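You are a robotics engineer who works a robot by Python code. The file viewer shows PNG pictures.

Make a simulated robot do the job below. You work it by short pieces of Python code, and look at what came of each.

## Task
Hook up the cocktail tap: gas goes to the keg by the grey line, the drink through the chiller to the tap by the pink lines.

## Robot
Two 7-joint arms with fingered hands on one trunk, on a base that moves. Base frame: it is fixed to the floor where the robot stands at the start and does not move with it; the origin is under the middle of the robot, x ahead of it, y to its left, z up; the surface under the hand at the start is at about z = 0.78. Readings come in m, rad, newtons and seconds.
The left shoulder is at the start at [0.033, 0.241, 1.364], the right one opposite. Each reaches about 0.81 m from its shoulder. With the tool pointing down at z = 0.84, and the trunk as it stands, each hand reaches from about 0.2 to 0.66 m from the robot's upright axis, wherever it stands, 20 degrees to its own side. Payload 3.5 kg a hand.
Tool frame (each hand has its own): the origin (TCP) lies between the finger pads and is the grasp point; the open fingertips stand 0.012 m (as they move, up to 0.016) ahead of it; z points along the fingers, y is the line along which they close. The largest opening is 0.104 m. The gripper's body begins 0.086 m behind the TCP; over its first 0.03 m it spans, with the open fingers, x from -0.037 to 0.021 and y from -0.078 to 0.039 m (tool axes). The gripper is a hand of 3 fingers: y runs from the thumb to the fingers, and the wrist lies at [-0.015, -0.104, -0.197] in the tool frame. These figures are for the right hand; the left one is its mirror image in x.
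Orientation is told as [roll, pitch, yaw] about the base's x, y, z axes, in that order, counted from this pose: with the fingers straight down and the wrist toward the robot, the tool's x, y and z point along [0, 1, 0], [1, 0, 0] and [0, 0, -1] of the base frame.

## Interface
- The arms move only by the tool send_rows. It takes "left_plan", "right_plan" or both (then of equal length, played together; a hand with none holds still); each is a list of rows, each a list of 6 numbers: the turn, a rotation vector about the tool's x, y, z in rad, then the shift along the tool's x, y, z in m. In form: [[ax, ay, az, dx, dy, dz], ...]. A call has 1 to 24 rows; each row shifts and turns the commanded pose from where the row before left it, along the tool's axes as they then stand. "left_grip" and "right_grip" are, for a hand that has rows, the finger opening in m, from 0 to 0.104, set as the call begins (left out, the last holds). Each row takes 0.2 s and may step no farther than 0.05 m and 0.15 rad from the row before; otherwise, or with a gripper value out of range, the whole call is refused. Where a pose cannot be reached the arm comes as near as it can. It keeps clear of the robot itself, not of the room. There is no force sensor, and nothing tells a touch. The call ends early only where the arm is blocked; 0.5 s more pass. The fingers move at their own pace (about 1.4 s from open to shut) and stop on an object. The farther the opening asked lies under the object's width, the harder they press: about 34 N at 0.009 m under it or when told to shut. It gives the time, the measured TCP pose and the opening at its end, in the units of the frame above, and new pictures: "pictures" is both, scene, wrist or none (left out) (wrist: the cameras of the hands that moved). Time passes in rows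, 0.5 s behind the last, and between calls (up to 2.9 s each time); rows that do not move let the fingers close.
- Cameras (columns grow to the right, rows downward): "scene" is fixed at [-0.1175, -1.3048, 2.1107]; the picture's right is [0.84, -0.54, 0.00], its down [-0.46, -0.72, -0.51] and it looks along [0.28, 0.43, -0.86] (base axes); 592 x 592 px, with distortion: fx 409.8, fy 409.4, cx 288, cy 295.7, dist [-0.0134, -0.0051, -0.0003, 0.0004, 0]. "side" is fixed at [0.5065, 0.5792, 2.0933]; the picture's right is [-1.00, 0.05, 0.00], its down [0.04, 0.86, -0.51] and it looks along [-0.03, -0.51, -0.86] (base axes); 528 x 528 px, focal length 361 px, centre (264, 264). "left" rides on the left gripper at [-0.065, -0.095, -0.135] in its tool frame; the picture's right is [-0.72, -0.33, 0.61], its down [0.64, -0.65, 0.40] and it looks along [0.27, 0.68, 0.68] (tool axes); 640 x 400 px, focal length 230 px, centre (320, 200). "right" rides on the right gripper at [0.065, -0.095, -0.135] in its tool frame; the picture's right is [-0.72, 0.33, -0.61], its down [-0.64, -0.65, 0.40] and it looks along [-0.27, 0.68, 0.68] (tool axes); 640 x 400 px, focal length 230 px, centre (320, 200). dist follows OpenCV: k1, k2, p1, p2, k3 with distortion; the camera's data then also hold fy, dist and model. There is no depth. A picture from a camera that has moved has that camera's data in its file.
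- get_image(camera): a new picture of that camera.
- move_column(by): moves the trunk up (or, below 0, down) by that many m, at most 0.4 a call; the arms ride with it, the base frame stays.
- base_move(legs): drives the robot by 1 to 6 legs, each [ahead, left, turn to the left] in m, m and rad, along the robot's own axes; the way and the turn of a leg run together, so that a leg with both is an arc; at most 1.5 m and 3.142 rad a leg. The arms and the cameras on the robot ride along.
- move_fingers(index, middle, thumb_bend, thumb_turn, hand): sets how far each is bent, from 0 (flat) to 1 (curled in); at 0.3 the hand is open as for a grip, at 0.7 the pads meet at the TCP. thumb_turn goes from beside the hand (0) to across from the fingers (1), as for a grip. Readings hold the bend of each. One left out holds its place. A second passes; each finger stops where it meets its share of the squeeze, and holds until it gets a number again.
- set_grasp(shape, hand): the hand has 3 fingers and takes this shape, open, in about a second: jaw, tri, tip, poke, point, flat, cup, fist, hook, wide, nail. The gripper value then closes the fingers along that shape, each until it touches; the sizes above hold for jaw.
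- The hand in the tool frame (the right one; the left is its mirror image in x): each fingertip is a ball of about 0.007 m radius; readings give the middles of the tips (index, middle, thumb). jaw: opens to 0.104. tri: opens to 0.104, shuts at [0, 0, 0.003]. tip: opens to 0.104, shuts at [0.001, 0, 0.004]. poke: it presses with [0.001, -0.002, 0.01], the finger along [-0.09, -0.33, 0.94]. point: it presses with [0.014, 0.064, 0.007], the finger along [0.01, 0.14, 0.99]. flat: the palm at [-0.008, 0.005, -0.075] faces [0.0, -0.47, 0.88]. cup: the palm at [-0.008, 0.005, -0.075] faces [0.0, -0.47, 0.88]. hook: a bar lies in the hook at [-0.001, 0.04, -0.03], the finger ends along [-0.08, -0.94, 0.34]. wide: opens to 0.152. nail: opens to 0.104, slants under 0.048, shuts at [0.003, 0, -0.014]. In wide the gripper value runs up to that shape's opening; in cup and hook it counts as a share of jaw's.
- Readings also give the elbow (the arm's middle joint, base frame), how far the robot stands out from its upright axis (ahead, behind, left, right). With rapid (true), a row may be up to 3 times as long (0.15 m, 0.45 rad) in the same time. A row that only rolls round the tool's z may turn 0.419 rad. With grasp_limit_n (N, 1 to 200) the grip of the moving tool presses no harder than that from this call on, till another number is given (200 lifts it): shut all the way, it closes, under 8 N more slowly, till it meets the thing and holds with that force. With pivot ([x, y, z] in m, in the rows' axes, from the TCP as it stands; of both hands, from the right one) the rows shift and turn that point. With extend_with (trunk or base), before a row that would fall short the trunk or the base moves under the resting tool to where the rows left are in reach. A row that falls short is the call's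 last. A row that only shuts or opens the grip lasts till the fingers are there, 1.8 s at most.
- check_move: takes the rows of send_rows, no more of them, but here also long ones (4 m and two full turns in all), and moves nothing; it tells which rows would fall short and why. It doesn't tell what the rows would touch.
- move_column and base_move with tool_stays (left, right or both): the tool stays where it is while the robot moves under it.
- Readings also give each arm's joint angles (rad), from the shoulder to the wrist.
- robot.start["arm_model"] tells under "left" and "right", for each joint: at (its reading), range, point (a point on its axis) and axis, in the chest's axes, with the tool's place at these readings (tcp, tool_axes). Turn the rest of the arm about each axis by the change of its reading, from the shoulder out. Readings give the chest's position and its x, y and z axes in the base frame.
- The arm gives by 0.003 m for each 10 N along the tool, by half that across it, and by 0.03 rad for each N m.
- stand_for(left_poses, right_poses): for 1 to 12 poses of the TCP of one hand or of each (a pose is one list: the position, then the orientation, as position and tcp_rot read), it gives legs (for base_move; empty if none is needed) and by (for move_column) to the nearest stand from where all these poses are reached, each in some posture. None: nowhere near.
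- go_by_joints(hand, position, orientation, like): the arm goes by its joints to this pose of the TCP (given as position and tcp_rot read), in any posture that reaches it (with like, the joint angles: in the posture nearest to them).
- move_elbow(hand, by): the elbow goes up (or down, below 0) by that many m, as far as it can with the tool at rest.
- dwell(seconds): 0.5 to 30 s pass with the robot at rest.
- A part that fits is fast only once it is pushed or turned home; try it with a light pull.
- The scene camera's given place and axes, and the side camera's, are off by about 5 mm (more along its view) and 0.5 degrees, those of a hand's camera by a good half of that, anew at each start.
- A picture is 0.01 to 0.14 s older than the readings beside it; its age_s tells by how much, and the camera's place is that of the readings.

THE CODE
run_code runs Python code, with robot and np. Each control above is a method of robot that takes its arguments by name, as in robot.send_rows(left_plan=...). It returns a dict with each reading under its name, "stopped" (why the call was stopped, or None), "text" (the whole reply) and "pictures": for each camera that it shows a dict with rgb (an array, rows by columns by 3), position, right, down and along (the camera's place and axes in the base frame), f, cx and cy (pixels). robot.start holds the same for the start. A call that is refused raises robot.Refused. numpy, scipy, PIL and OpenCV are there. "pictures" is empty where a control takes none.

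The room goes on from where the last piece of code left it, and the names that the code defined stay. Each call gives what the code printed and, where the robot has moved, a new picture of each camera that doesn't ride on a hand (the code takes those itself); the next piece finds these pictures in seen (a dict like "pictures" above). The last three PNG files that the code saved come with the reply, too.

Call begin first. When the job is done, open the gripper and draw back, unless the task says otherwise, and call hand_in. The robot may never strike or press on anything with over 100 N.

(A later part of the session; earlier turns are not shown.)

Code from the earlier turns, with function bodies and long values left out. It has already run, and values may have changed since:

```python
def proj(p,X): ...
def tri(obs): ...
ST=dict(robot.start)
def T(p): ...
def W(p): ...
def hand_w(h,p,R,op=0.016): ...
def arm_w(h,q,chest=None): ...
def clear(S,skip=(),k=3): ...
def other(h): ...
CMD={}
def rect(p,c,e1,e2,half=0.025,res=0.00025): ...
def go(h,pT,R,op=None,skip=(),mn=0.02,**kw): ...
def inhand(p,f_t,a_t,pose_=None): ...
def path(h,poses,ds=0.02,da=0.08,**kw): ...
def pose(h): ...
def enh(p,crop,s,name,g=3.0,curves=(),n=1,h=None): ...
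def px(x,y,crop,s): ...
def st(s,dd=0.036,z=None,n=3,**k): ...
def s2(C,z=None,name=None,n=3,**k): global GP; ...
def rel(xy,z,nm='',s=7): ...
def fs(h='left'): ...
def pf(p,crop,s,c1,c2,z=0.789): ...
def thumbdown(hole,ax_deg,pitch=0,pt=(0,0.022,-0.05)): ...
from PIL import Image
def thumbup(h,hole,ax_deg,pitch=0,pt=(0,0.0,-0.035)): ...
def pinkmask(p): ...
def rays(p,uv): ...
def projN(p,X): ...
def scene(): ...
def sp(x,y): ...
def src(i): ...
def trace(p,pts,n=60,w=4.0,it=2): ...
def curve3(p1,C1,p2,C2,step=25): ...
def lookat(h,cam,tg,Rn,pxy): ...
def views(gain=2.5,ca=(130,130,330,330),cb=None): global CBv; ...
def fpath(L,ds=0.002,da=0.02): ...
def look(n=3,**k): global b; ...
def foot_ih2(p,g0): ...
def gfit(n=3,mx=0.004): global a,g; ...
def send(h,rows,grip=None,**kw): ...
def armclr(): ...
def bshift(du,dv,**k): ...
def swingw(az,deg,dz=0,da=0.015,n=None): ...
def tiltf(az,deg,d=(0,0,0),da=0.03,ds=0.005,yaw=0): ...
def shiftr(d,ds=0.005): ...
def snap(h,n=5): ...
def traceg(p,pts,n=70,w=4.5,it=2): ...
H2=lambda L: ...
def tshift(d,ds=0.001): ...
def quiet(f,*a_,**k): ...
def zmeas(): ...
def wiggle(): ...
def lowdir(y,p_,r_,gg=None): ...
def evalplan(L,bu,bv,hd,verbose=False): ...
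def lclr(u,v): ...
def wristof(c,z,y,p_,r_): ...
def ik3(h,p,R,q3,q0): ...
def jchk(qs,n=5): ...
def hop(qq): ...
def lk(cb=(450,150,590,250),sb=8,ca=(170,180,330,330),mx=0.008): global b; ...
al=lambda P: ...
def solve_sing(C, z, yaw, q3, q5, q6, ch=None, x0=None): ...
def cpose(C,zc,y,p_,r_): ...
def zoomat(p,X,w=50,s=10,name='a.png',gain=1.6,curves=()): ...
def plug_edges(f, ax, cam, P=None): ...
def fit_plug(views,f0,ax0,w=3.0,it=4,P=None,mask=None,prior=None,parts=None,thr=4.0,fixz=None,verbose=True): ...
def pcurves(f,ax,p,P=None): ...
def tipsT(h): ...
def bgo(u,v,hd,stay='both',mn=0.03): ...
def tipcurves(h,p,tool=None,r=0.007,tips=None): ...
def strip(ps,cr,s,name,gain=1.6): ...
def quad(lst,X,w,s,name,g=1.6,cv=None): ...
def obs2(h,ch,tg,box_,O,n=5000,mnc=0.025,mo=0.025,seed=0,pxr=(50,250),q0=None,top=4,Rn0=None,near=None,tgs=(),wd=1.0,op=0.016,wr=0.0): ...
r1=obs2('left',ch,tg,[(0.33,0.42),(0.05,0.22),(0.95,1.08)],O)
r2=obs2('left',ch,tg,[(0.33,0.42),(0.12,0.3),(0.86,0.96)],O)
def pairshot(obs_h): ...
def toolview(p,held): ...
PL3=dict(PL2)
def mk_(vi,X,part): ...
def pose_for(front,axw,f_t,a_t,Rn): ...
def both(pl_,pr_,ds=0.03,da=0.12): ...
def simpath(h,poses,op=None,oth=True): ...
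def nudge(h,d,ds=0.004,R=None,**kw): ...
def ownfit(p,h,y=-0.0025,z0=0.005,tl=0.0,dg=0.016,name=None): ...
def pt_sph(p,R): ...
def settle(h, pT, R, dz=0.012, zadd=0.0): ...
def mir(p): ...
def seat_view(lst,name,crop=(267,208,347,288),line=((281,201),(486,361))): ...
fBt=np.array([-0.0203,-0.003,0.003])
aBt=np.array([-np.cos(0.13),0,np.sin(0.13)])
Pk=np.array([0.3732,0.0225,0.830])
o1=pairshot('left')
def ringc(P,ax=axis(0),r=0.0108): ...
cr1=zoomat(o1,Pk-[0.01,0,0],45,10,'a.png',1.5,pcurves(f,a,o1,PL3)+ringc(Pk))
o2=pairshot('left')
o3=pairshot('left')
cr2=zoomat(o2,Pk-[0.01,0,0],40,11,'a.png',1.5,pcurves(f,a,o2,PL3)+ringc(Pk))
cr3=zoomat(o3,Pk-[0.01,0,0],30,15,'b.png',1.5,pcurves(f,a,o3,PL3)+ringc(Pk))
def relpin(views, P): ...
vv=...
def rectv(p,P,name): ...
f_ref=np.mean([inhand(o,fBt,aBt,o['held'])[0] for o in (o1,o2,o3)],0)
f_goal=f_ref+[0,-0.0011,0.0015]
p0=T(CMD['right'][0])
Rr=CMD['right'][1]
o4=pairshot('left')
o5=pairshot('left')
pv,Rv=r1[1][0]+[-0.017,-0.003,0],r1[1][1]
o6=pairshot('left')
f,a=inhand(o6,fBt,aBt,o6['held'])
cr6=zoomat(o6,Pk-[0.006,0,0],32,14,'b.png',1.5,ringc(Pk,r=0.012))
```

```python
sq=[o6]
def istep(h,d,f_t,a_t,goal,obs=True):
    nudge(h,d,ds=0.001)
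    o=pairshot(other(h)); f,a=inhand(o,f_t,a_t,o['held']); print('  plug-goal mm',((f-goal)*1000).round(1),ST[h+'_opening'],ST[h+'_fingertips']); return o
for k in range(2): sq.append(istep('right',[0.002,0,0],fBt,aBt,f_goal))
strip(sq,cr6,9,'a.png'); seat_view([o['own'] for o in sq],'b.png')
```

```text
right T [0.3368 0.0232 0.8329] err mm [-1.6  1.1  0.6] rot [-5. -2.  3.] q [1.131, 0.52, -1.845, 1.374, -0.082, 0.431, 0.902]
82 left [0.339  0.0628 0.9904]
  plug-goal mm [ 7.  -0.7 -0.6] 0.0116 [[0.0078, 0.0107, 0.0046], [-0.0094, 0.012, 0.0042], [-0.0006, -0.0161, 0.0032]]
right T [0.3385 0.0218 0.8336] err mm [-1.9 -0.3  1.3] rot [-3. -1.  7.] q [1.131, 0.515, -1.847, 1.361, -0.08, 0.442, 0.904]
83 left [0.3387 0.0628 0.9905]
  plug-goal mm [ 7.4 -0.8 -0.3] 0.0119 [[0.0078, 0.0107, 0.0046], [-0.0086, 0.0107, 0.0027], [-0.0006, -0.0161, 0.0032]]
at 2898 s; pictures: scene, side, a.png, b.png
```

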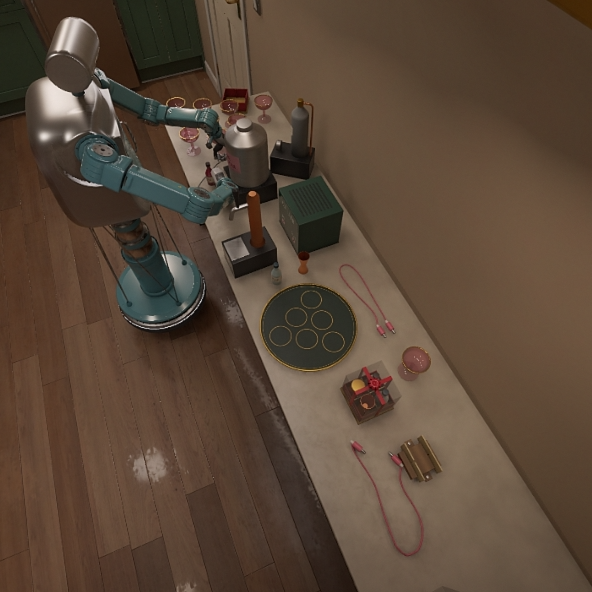

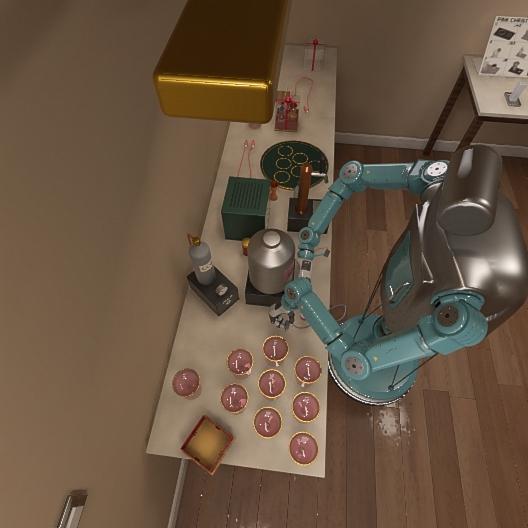

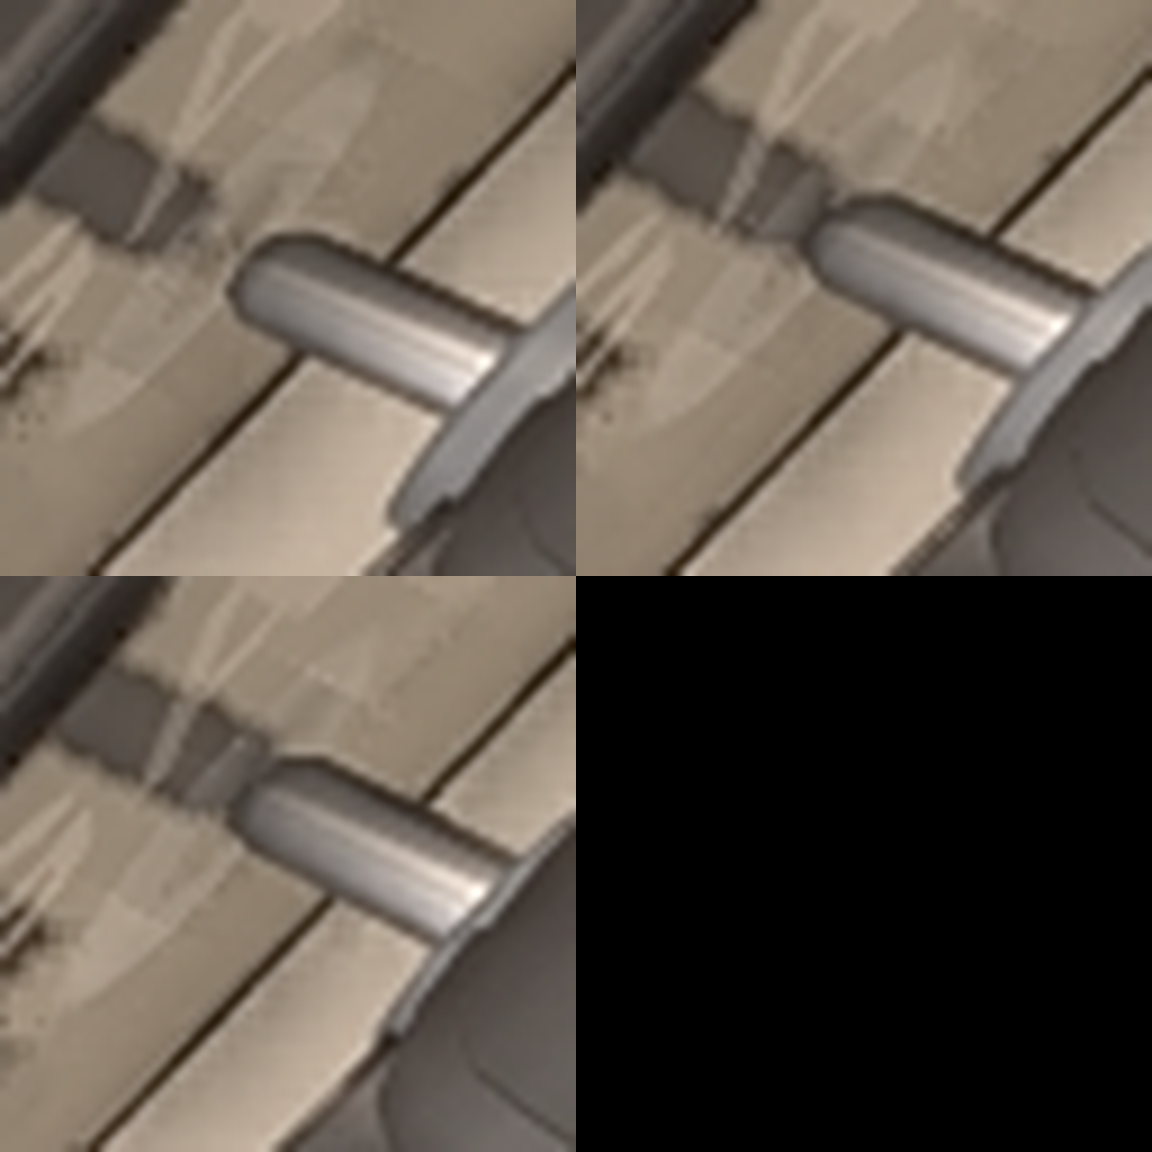

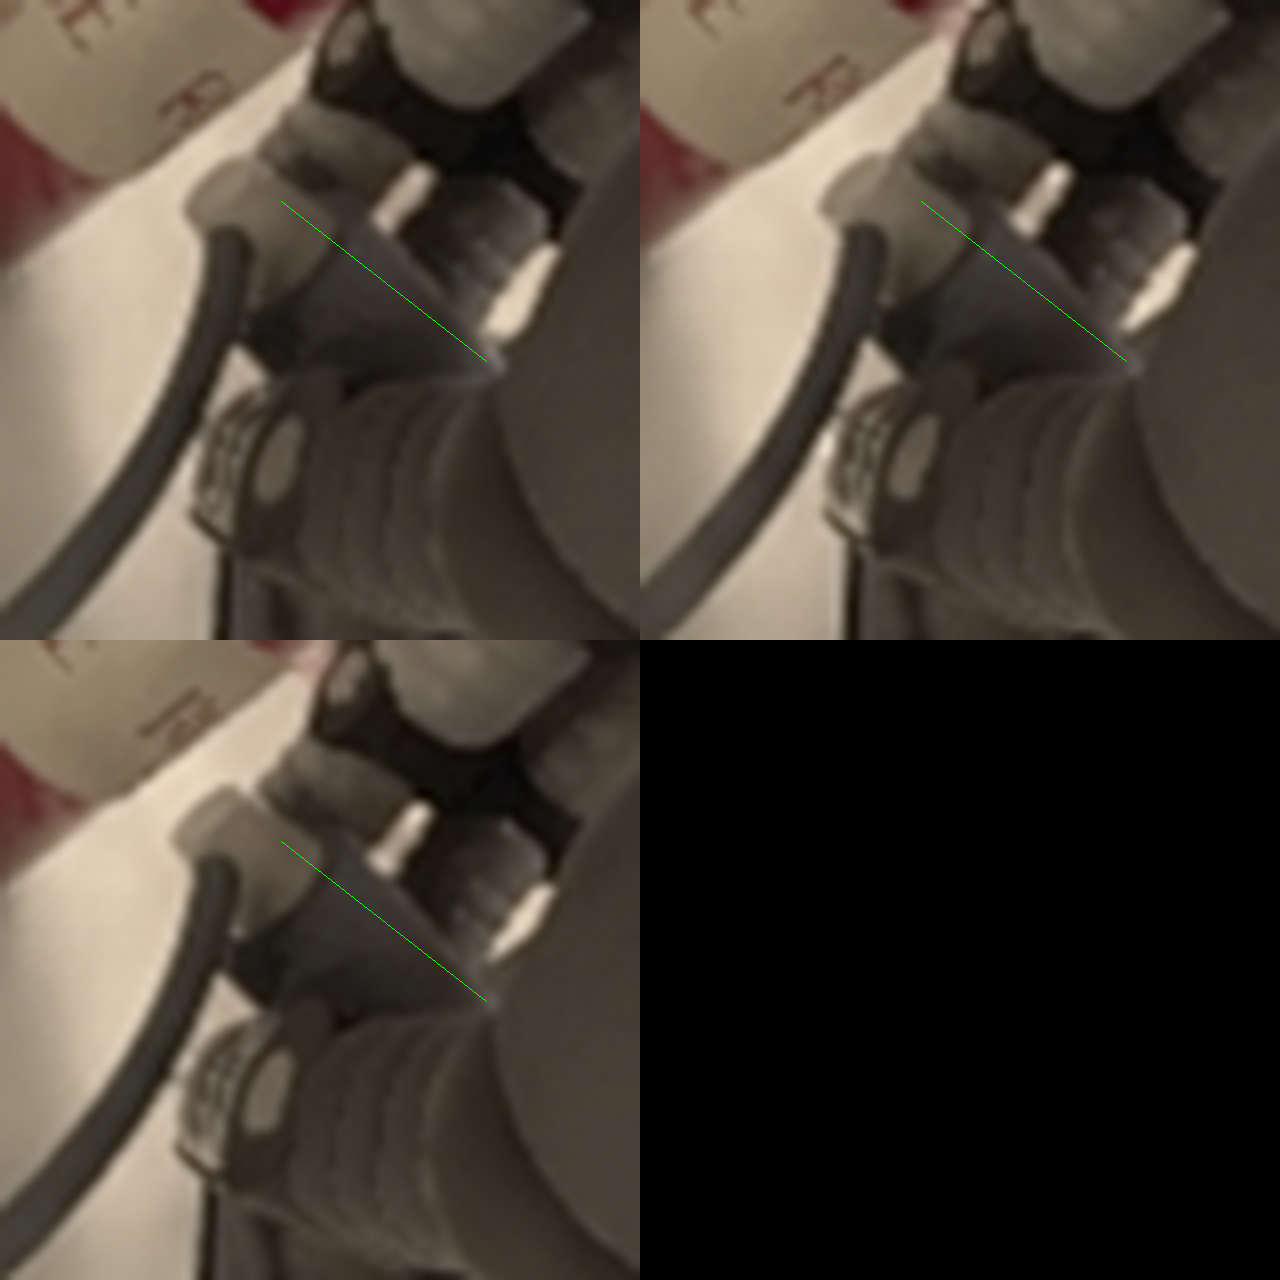

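```python
nudge('right',[-0.0022,0,0],ds=0.002)
sq=[sq[-1]]
sq.append(istep('right',[0,0.0015,0],fBt,aBt,f_goal))
strip(sq,cr6,9,'a.png'); seat_view([o['own'] for o in sq],'b.png')
```

```text
right T [0.3389 0.0225 0.8327] err mm [0.7 0.4 0.4] rot [-2. -1.  2.] q [1.131, 0.522, -1.845, 1.372, -0.082, 0.435, 0.901]
right T [0.3388 0.0245 0.8328] err mm [0.6 0.9 0.5] rot [-2. -1.  2.] q [1.129, 0.517, -1.845, 1.37, -0.082, 0.429, 0.902]
84 left [0.339  0.0628 0.9904]
  plug-goal mm [ 7.5  0.5 -0.9] 0.0118 [[0.0083, 0.0104, 0.0041], [-0.0086, 0.0107, 0.0027], [-0.0009, -0.0159, 0.0029]]
at 2900 s; pictures: scene, side, a.png, b.png
```

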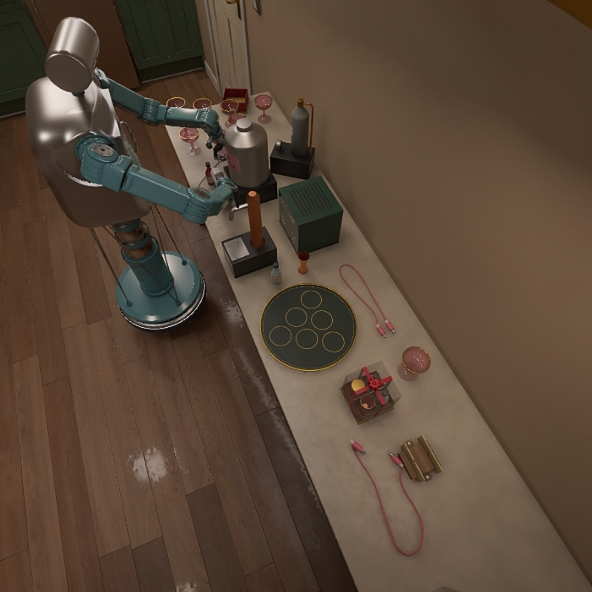

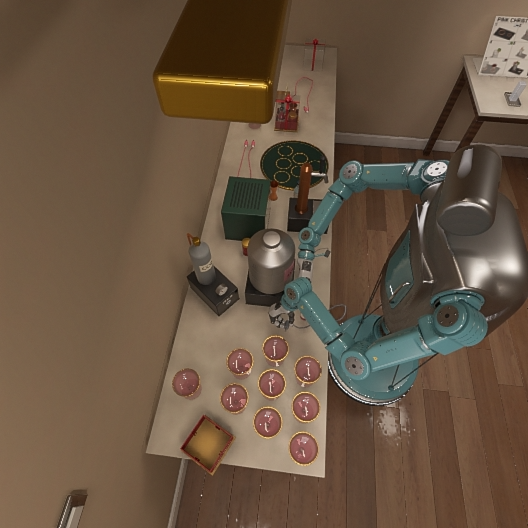

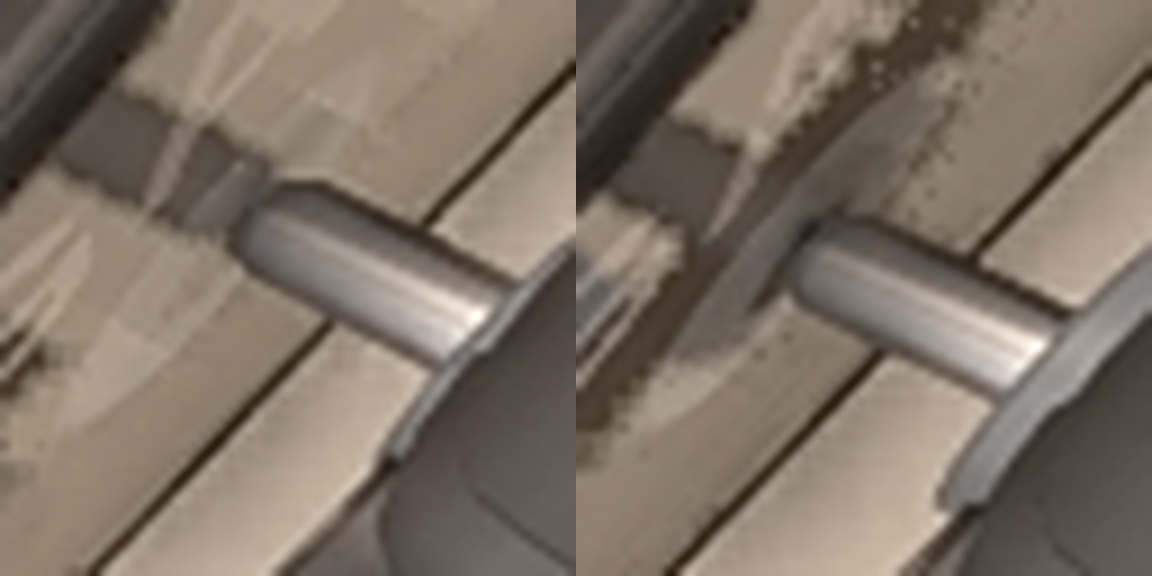

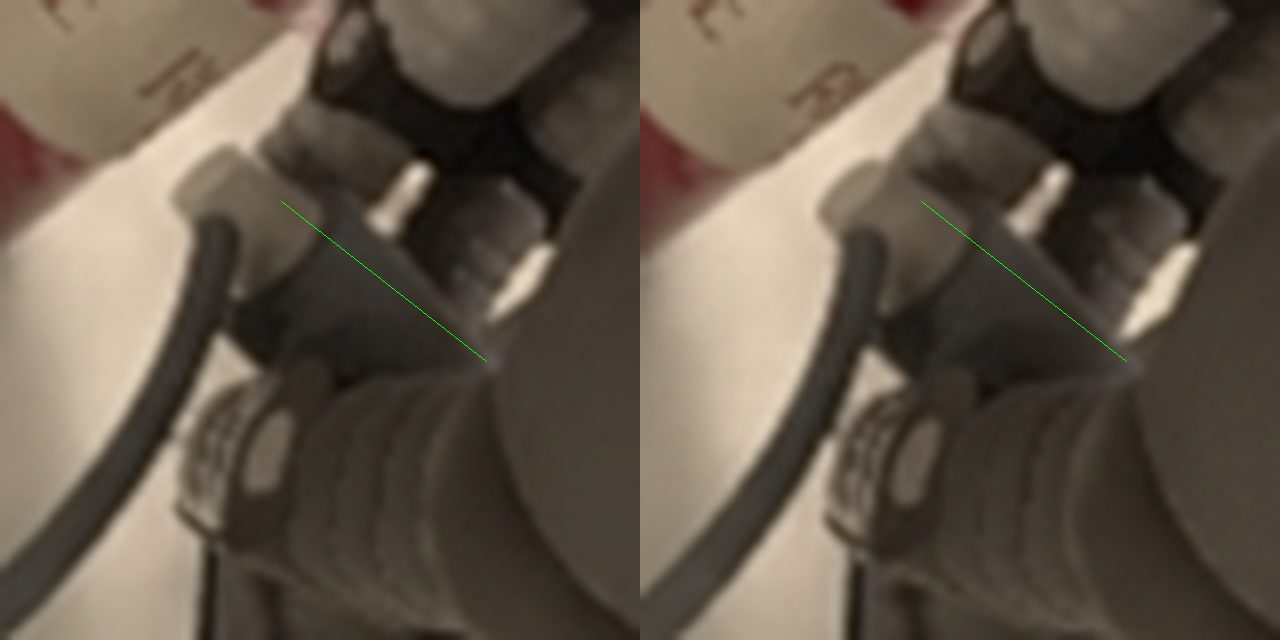

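```python
sq=[sq[-1]]
sq.append(istep('right',[0.002,0.0009,0.0004],fBt,aBt,f_goal))
strip(sq,cr6,9,'a.png'); seat_view([o['own'] for o in sq],'b.png')
```

```text
right T [0.3398 0.0256 0.8332] err mm [-0.4  1.1  0.5] rot [-2. -1.  2.] q [1.133, 0.51, -1.847, 1.363, -0.082, 0.433, 0.906]
85 left [0.339  0.0628 0.9904]
  plug-goal mm [9.2 1.8 0. ] 0.011 [[0.0083, 0.0104, 0.0041], [-0.0083, 0.0115, 0.0033], [-0.0009, -0.0159, 0.0029]]
at 2901 s; pictures: scene, side, a.png, b.png
```

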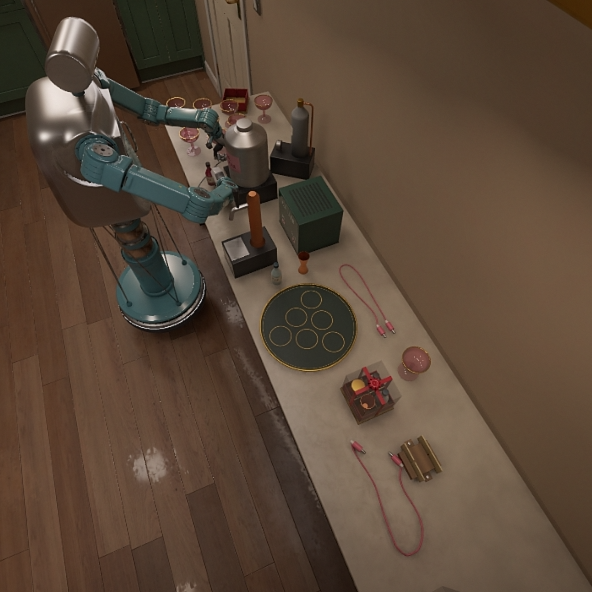

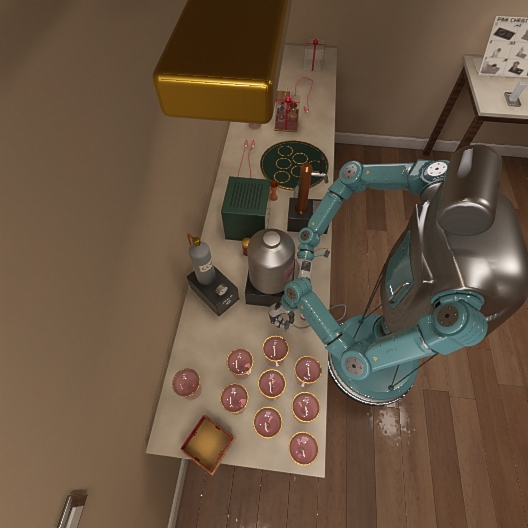

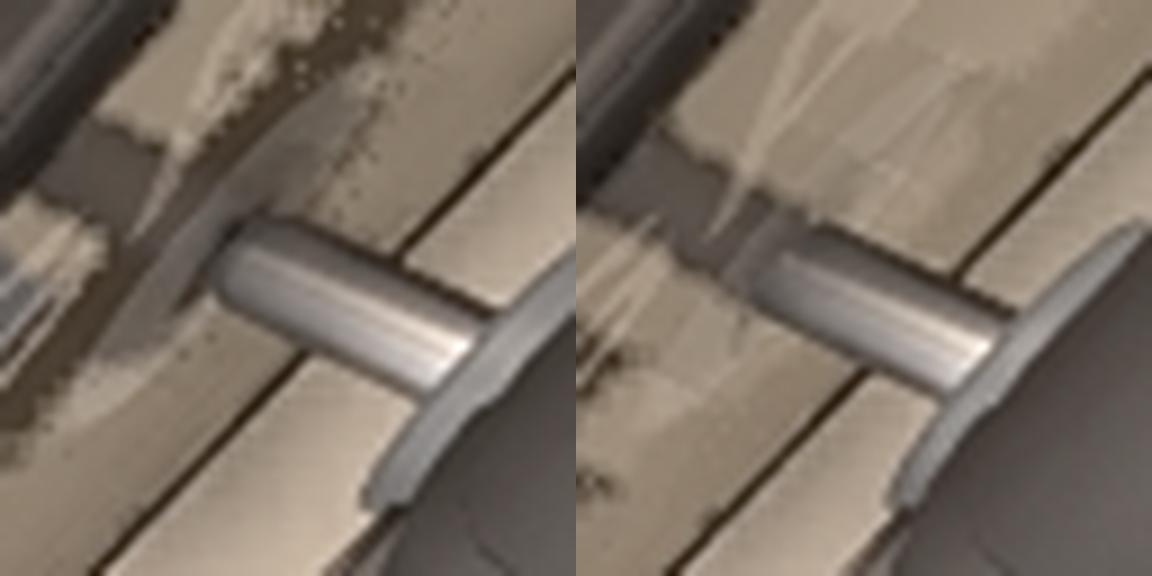

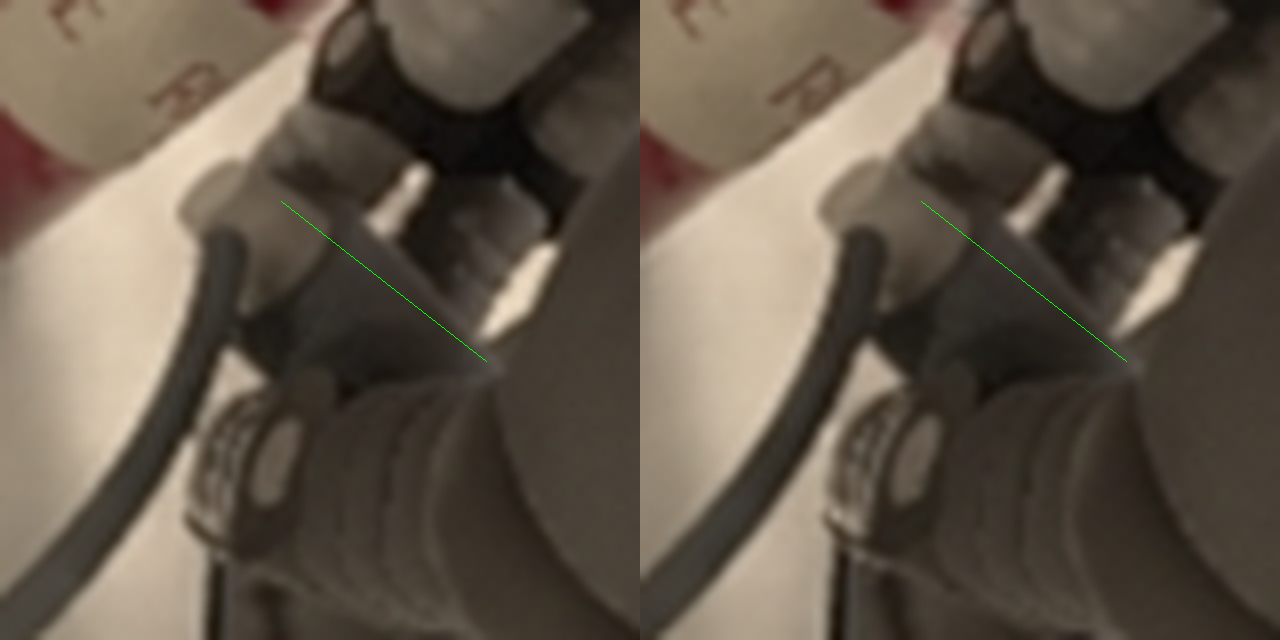

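```python
sq=[sq[-1]]
for k in range(2): sq.append(istep('right',[0.003,0,0],fBt,aBt,f_goal))
strip(sq,cr6,9,'a.png'); seat_view([o['own'] for o in sq],'b.png')
```

```text
right T [0.3431 0.025  0.8322] err mm [-0.   0.5 -0.5] rot [-2. -0.  2.] q [1.134, 0.504, -1.847, 1.349, -0.08, 0.443, 0.909]
86 left [0.3388 0.0627 0.9905]
  plug-goal mm [12.4  1.4 -0.7] 0.011 [[0.0083, 0.0104, 0.0041], [-0.0083, 0.0115, 0.0033], [0.0005, -0.0159, 0.0031]]
right T [0.3445 0.0268 0.8321] err mm [-1.7  2.2 -0.6] rot [0. 0. 2.] q [1.136, 0.496, -1.847, 1.335, -0.08, 0.45, 0.913]
87 left [0.3386 0.0627 0.9906]
  plug-goal mm [13.6  3.1 -0.4] 0.011 [[0.0088, 0.0108, 0.0041], [-0.0083, 0.0115, 0.0033], [0.0008, -0.0165, 0.0031]]
at 2904 s; pictures: scene, side, a.png, b.png
```

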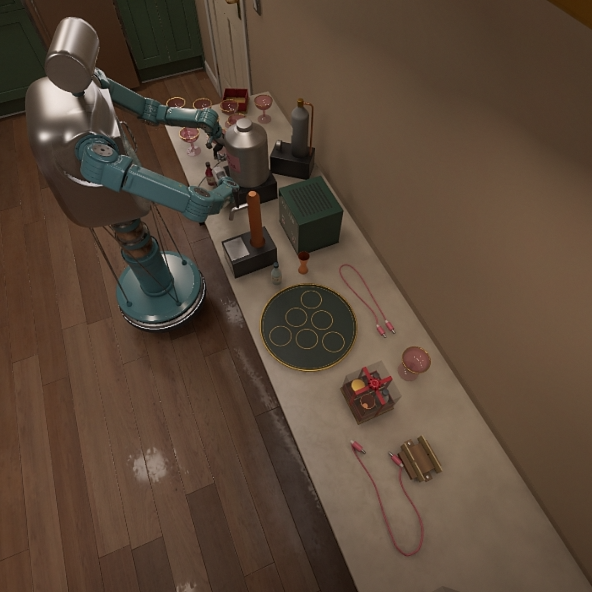

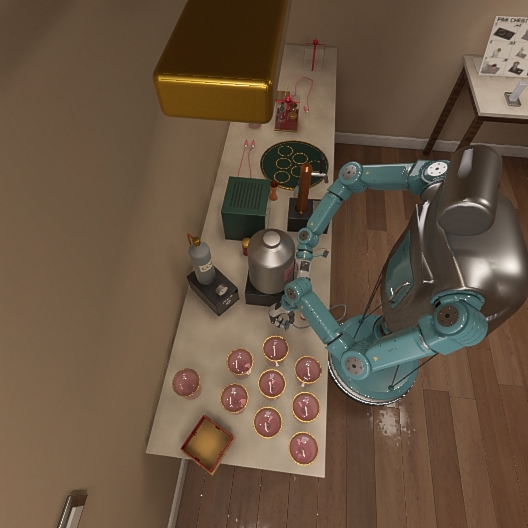

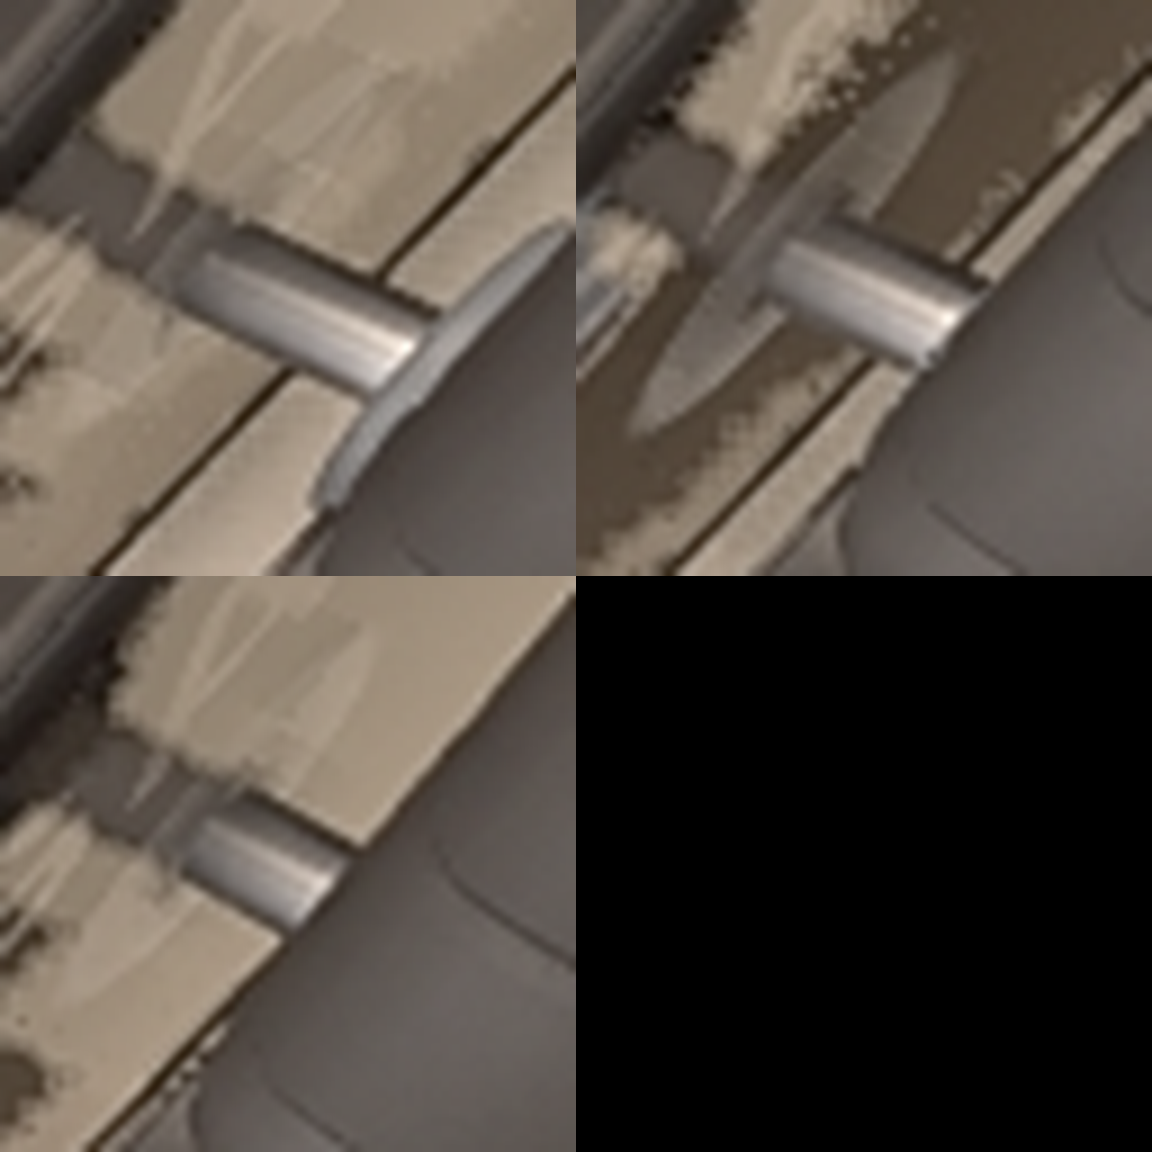

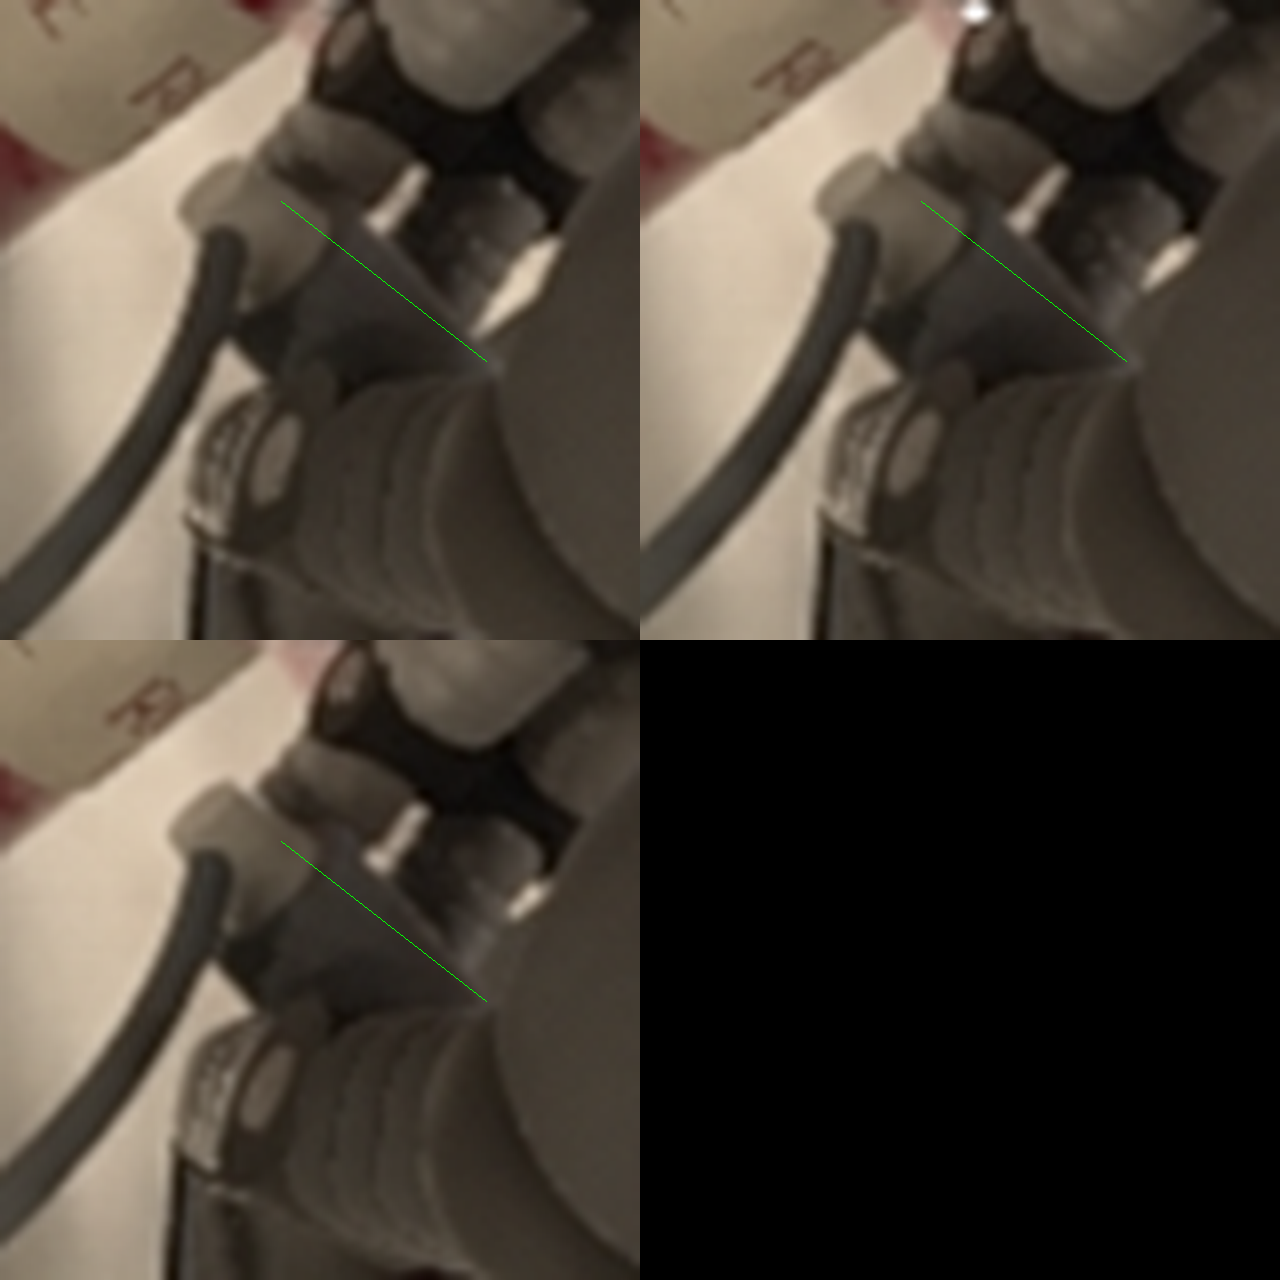

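```python
nudge('right',[-0.0005,-0.0018,0.0003],grip=0.0,grasp_limit_n=12)
go('left',r1[0][0]+[0,0,0.01],r1[0][1],mn=0.018,ds=0.03,da=0.14)
go('left',r2[3][0]+[0.028,0.003,0],r2[3][1],mn=0.015,ds=0.03,da=0.14)
o7=pairshot('left'); f,a=inhand(o7,fBt,aBt,o7['held']); print(f,((f-f_goal)*1000).round(1)); fs('right')
cr7=zoomat(o7,Pk-[0.008,0,0],40,11,'a.png',1.5); seat_view([sq[-1]['own'],o7['own']],'b.png')
print(clear(hand_w('right',*pose('right'),0.016),k=3),clear(arm_w('right',ST['right_joint angles']),k=3))
```

```text
right T [0.3442 0.0246 0.8324] err mm [-1.5  1.9 -0.6] rot [-3. -1.  5.] q [1.134, 0.501, -1.845, 1.335, -0.08, 0.454, 0.909]
sim left ikerr 0.0000 [(0.0333, 'h:keg'), (0.036, 'h:kegb'), (0.0493, 'h:g1'), (0.0507, 'h:table')] other 0.060 q [ 0.76  0.37 -0.88  1.46  0.41 -1.14  0.14]
left T [0.4691 0.1445 0.8501] err mm [-0.   1.1  1.8] fk [ 1.3 -0.1  4. ] rot [-1. -5. -2.] open 0.0104
sim left ikerr 0.0001 [(0.0329, 'h:keg'), (0.034, 'h:kegb'), (0.0349, 'h:g1'), (0.0566, 'a:g1')] other 0.099 q [ 0.82  0.53 -0.96  1.35  1.17 -0.56 -0.87]
left T [0.5119 0.1332 0.8773] err mm [-0.4  0.1  0.8] fk [-0.8 -0.   3.1] rot [-0.  1.  1.] open 0.0104
88 left [0.3677 0.2056 0.9504]
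[0.3647 0.0221 0.831 ] [13.2  0.8 -0.5]
tri 0.0099 [0.67, 0.67, 0.65, 1.0] [[0.0081, 0.0108, 0.0037], [-0.0083, 0.0106, 0.0042], [-0.0006, -0.0146, 0.0037]]
a.png (460, -36, 540, 44) 11
[(0.0102, 'kegb'), (0.0105, 'keg'), (0.0177, 'bottle')] [(0.0207, 'kegb'), (0.0213, 'spout'), (0.0233, 'keg')]
at 2909 s; pictures: scene, side, a.png, b.png
```

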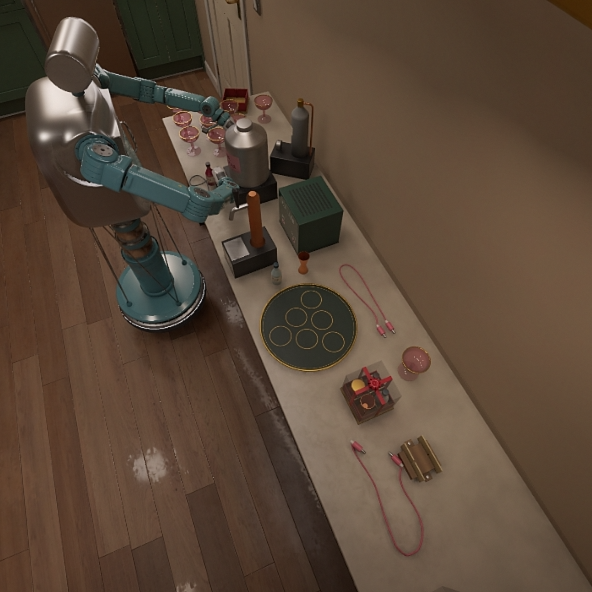

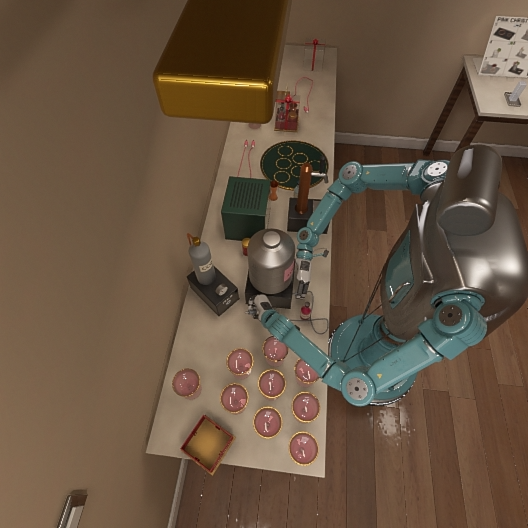

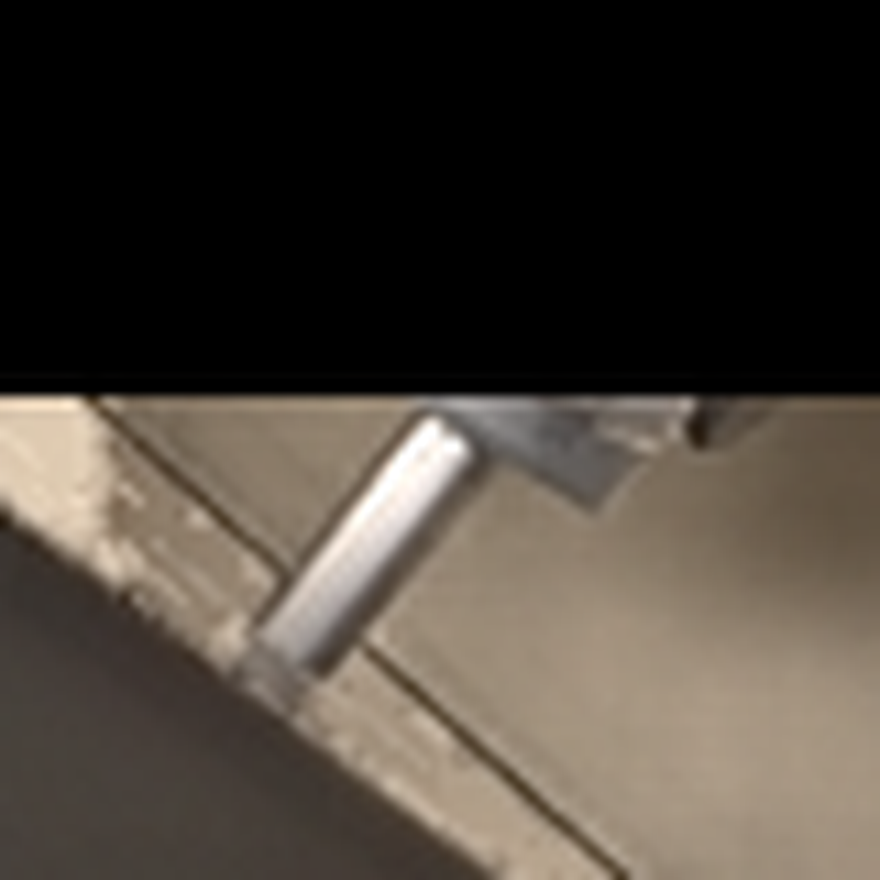

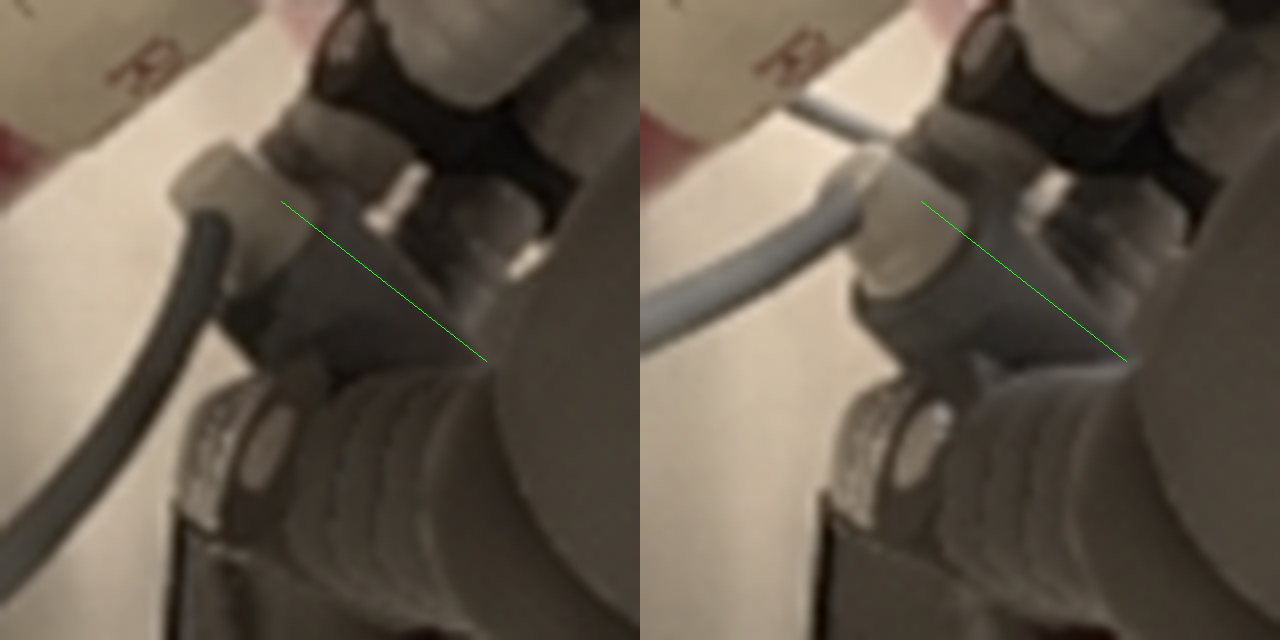

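```python
pv,Rv=lookat('left',[0.365,0.21,0.955],Pk,pose('left')[1],(485,50))
go('left',pv,Rv,mn=0.012,ds=0.02)
sq=[pairshot('left')]
for k in range(2): sq.append(istep('right',[0.003,0,0],fBt,aBt,f_goal))
c=proj(sq[0],W(Pk-[0.006,0,0])); cr7=(int(c[0])-32,int(c[1])-32,int(c[0])+32,int(c[1])+32)
strip(sq,cr7,9,'a.png'); seat_view([o['own'] for o in sq],'b.png')
```

```text
sim left ikerr 0.0000 [(0.0331, 'h:keg'), (0.0378, 'h:g1'), (0.0386, 'h:kegb'), (0.0597, 'a:g1')] other 0.135 q [ 0.84  0.56 -0.99  1.35  1.32 -0.56 -0.96]
left T [0.5052 0.131  0.8846] err mm [-1.   1.6  0.6] fk [-0.7  0.4  2.2] rot [ 2. -3.  4.] open 0.0104
89 left [0.3638 0.2118 0.9587]
right T [0.3444 0.0239 0.8324] err mm [-4.2  1.2 -0.6] rot [-2.  3.  9.] q [1.14, 0.499, -1.848, 1.33, -0.08, 0.464, 0.916]
90 left [0.3635 0.2118 0.9589]
  plug-goal mm [13.8  0.5 -0.2] 0.0098 [[0.0081, 0.0108, 0.0037], [-0.0083, 0.0106, 0.0042], [-0.0006, -0.0146, 0.0037]]
right T [0.3473 0.0243 0.8318] err mm [-4.4  1.6 -1.2] rot [-2.  3. 11.] q [1.138, 0.492, -1.847, 1.316, -0.08, 0.471, 0.916]
91 left [0.3636 0.2117 0.9589]
  plug-goal mm [16.2  0.4 -1.6] 0.0094 [[0.0099, 0.01, 0.0043], [-0.0083, 0.0106, 0.0042], [-0.0006, -0.0146, 0.0037]]
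at 2912 s; pictures: scene, side, a.png, b.png
```

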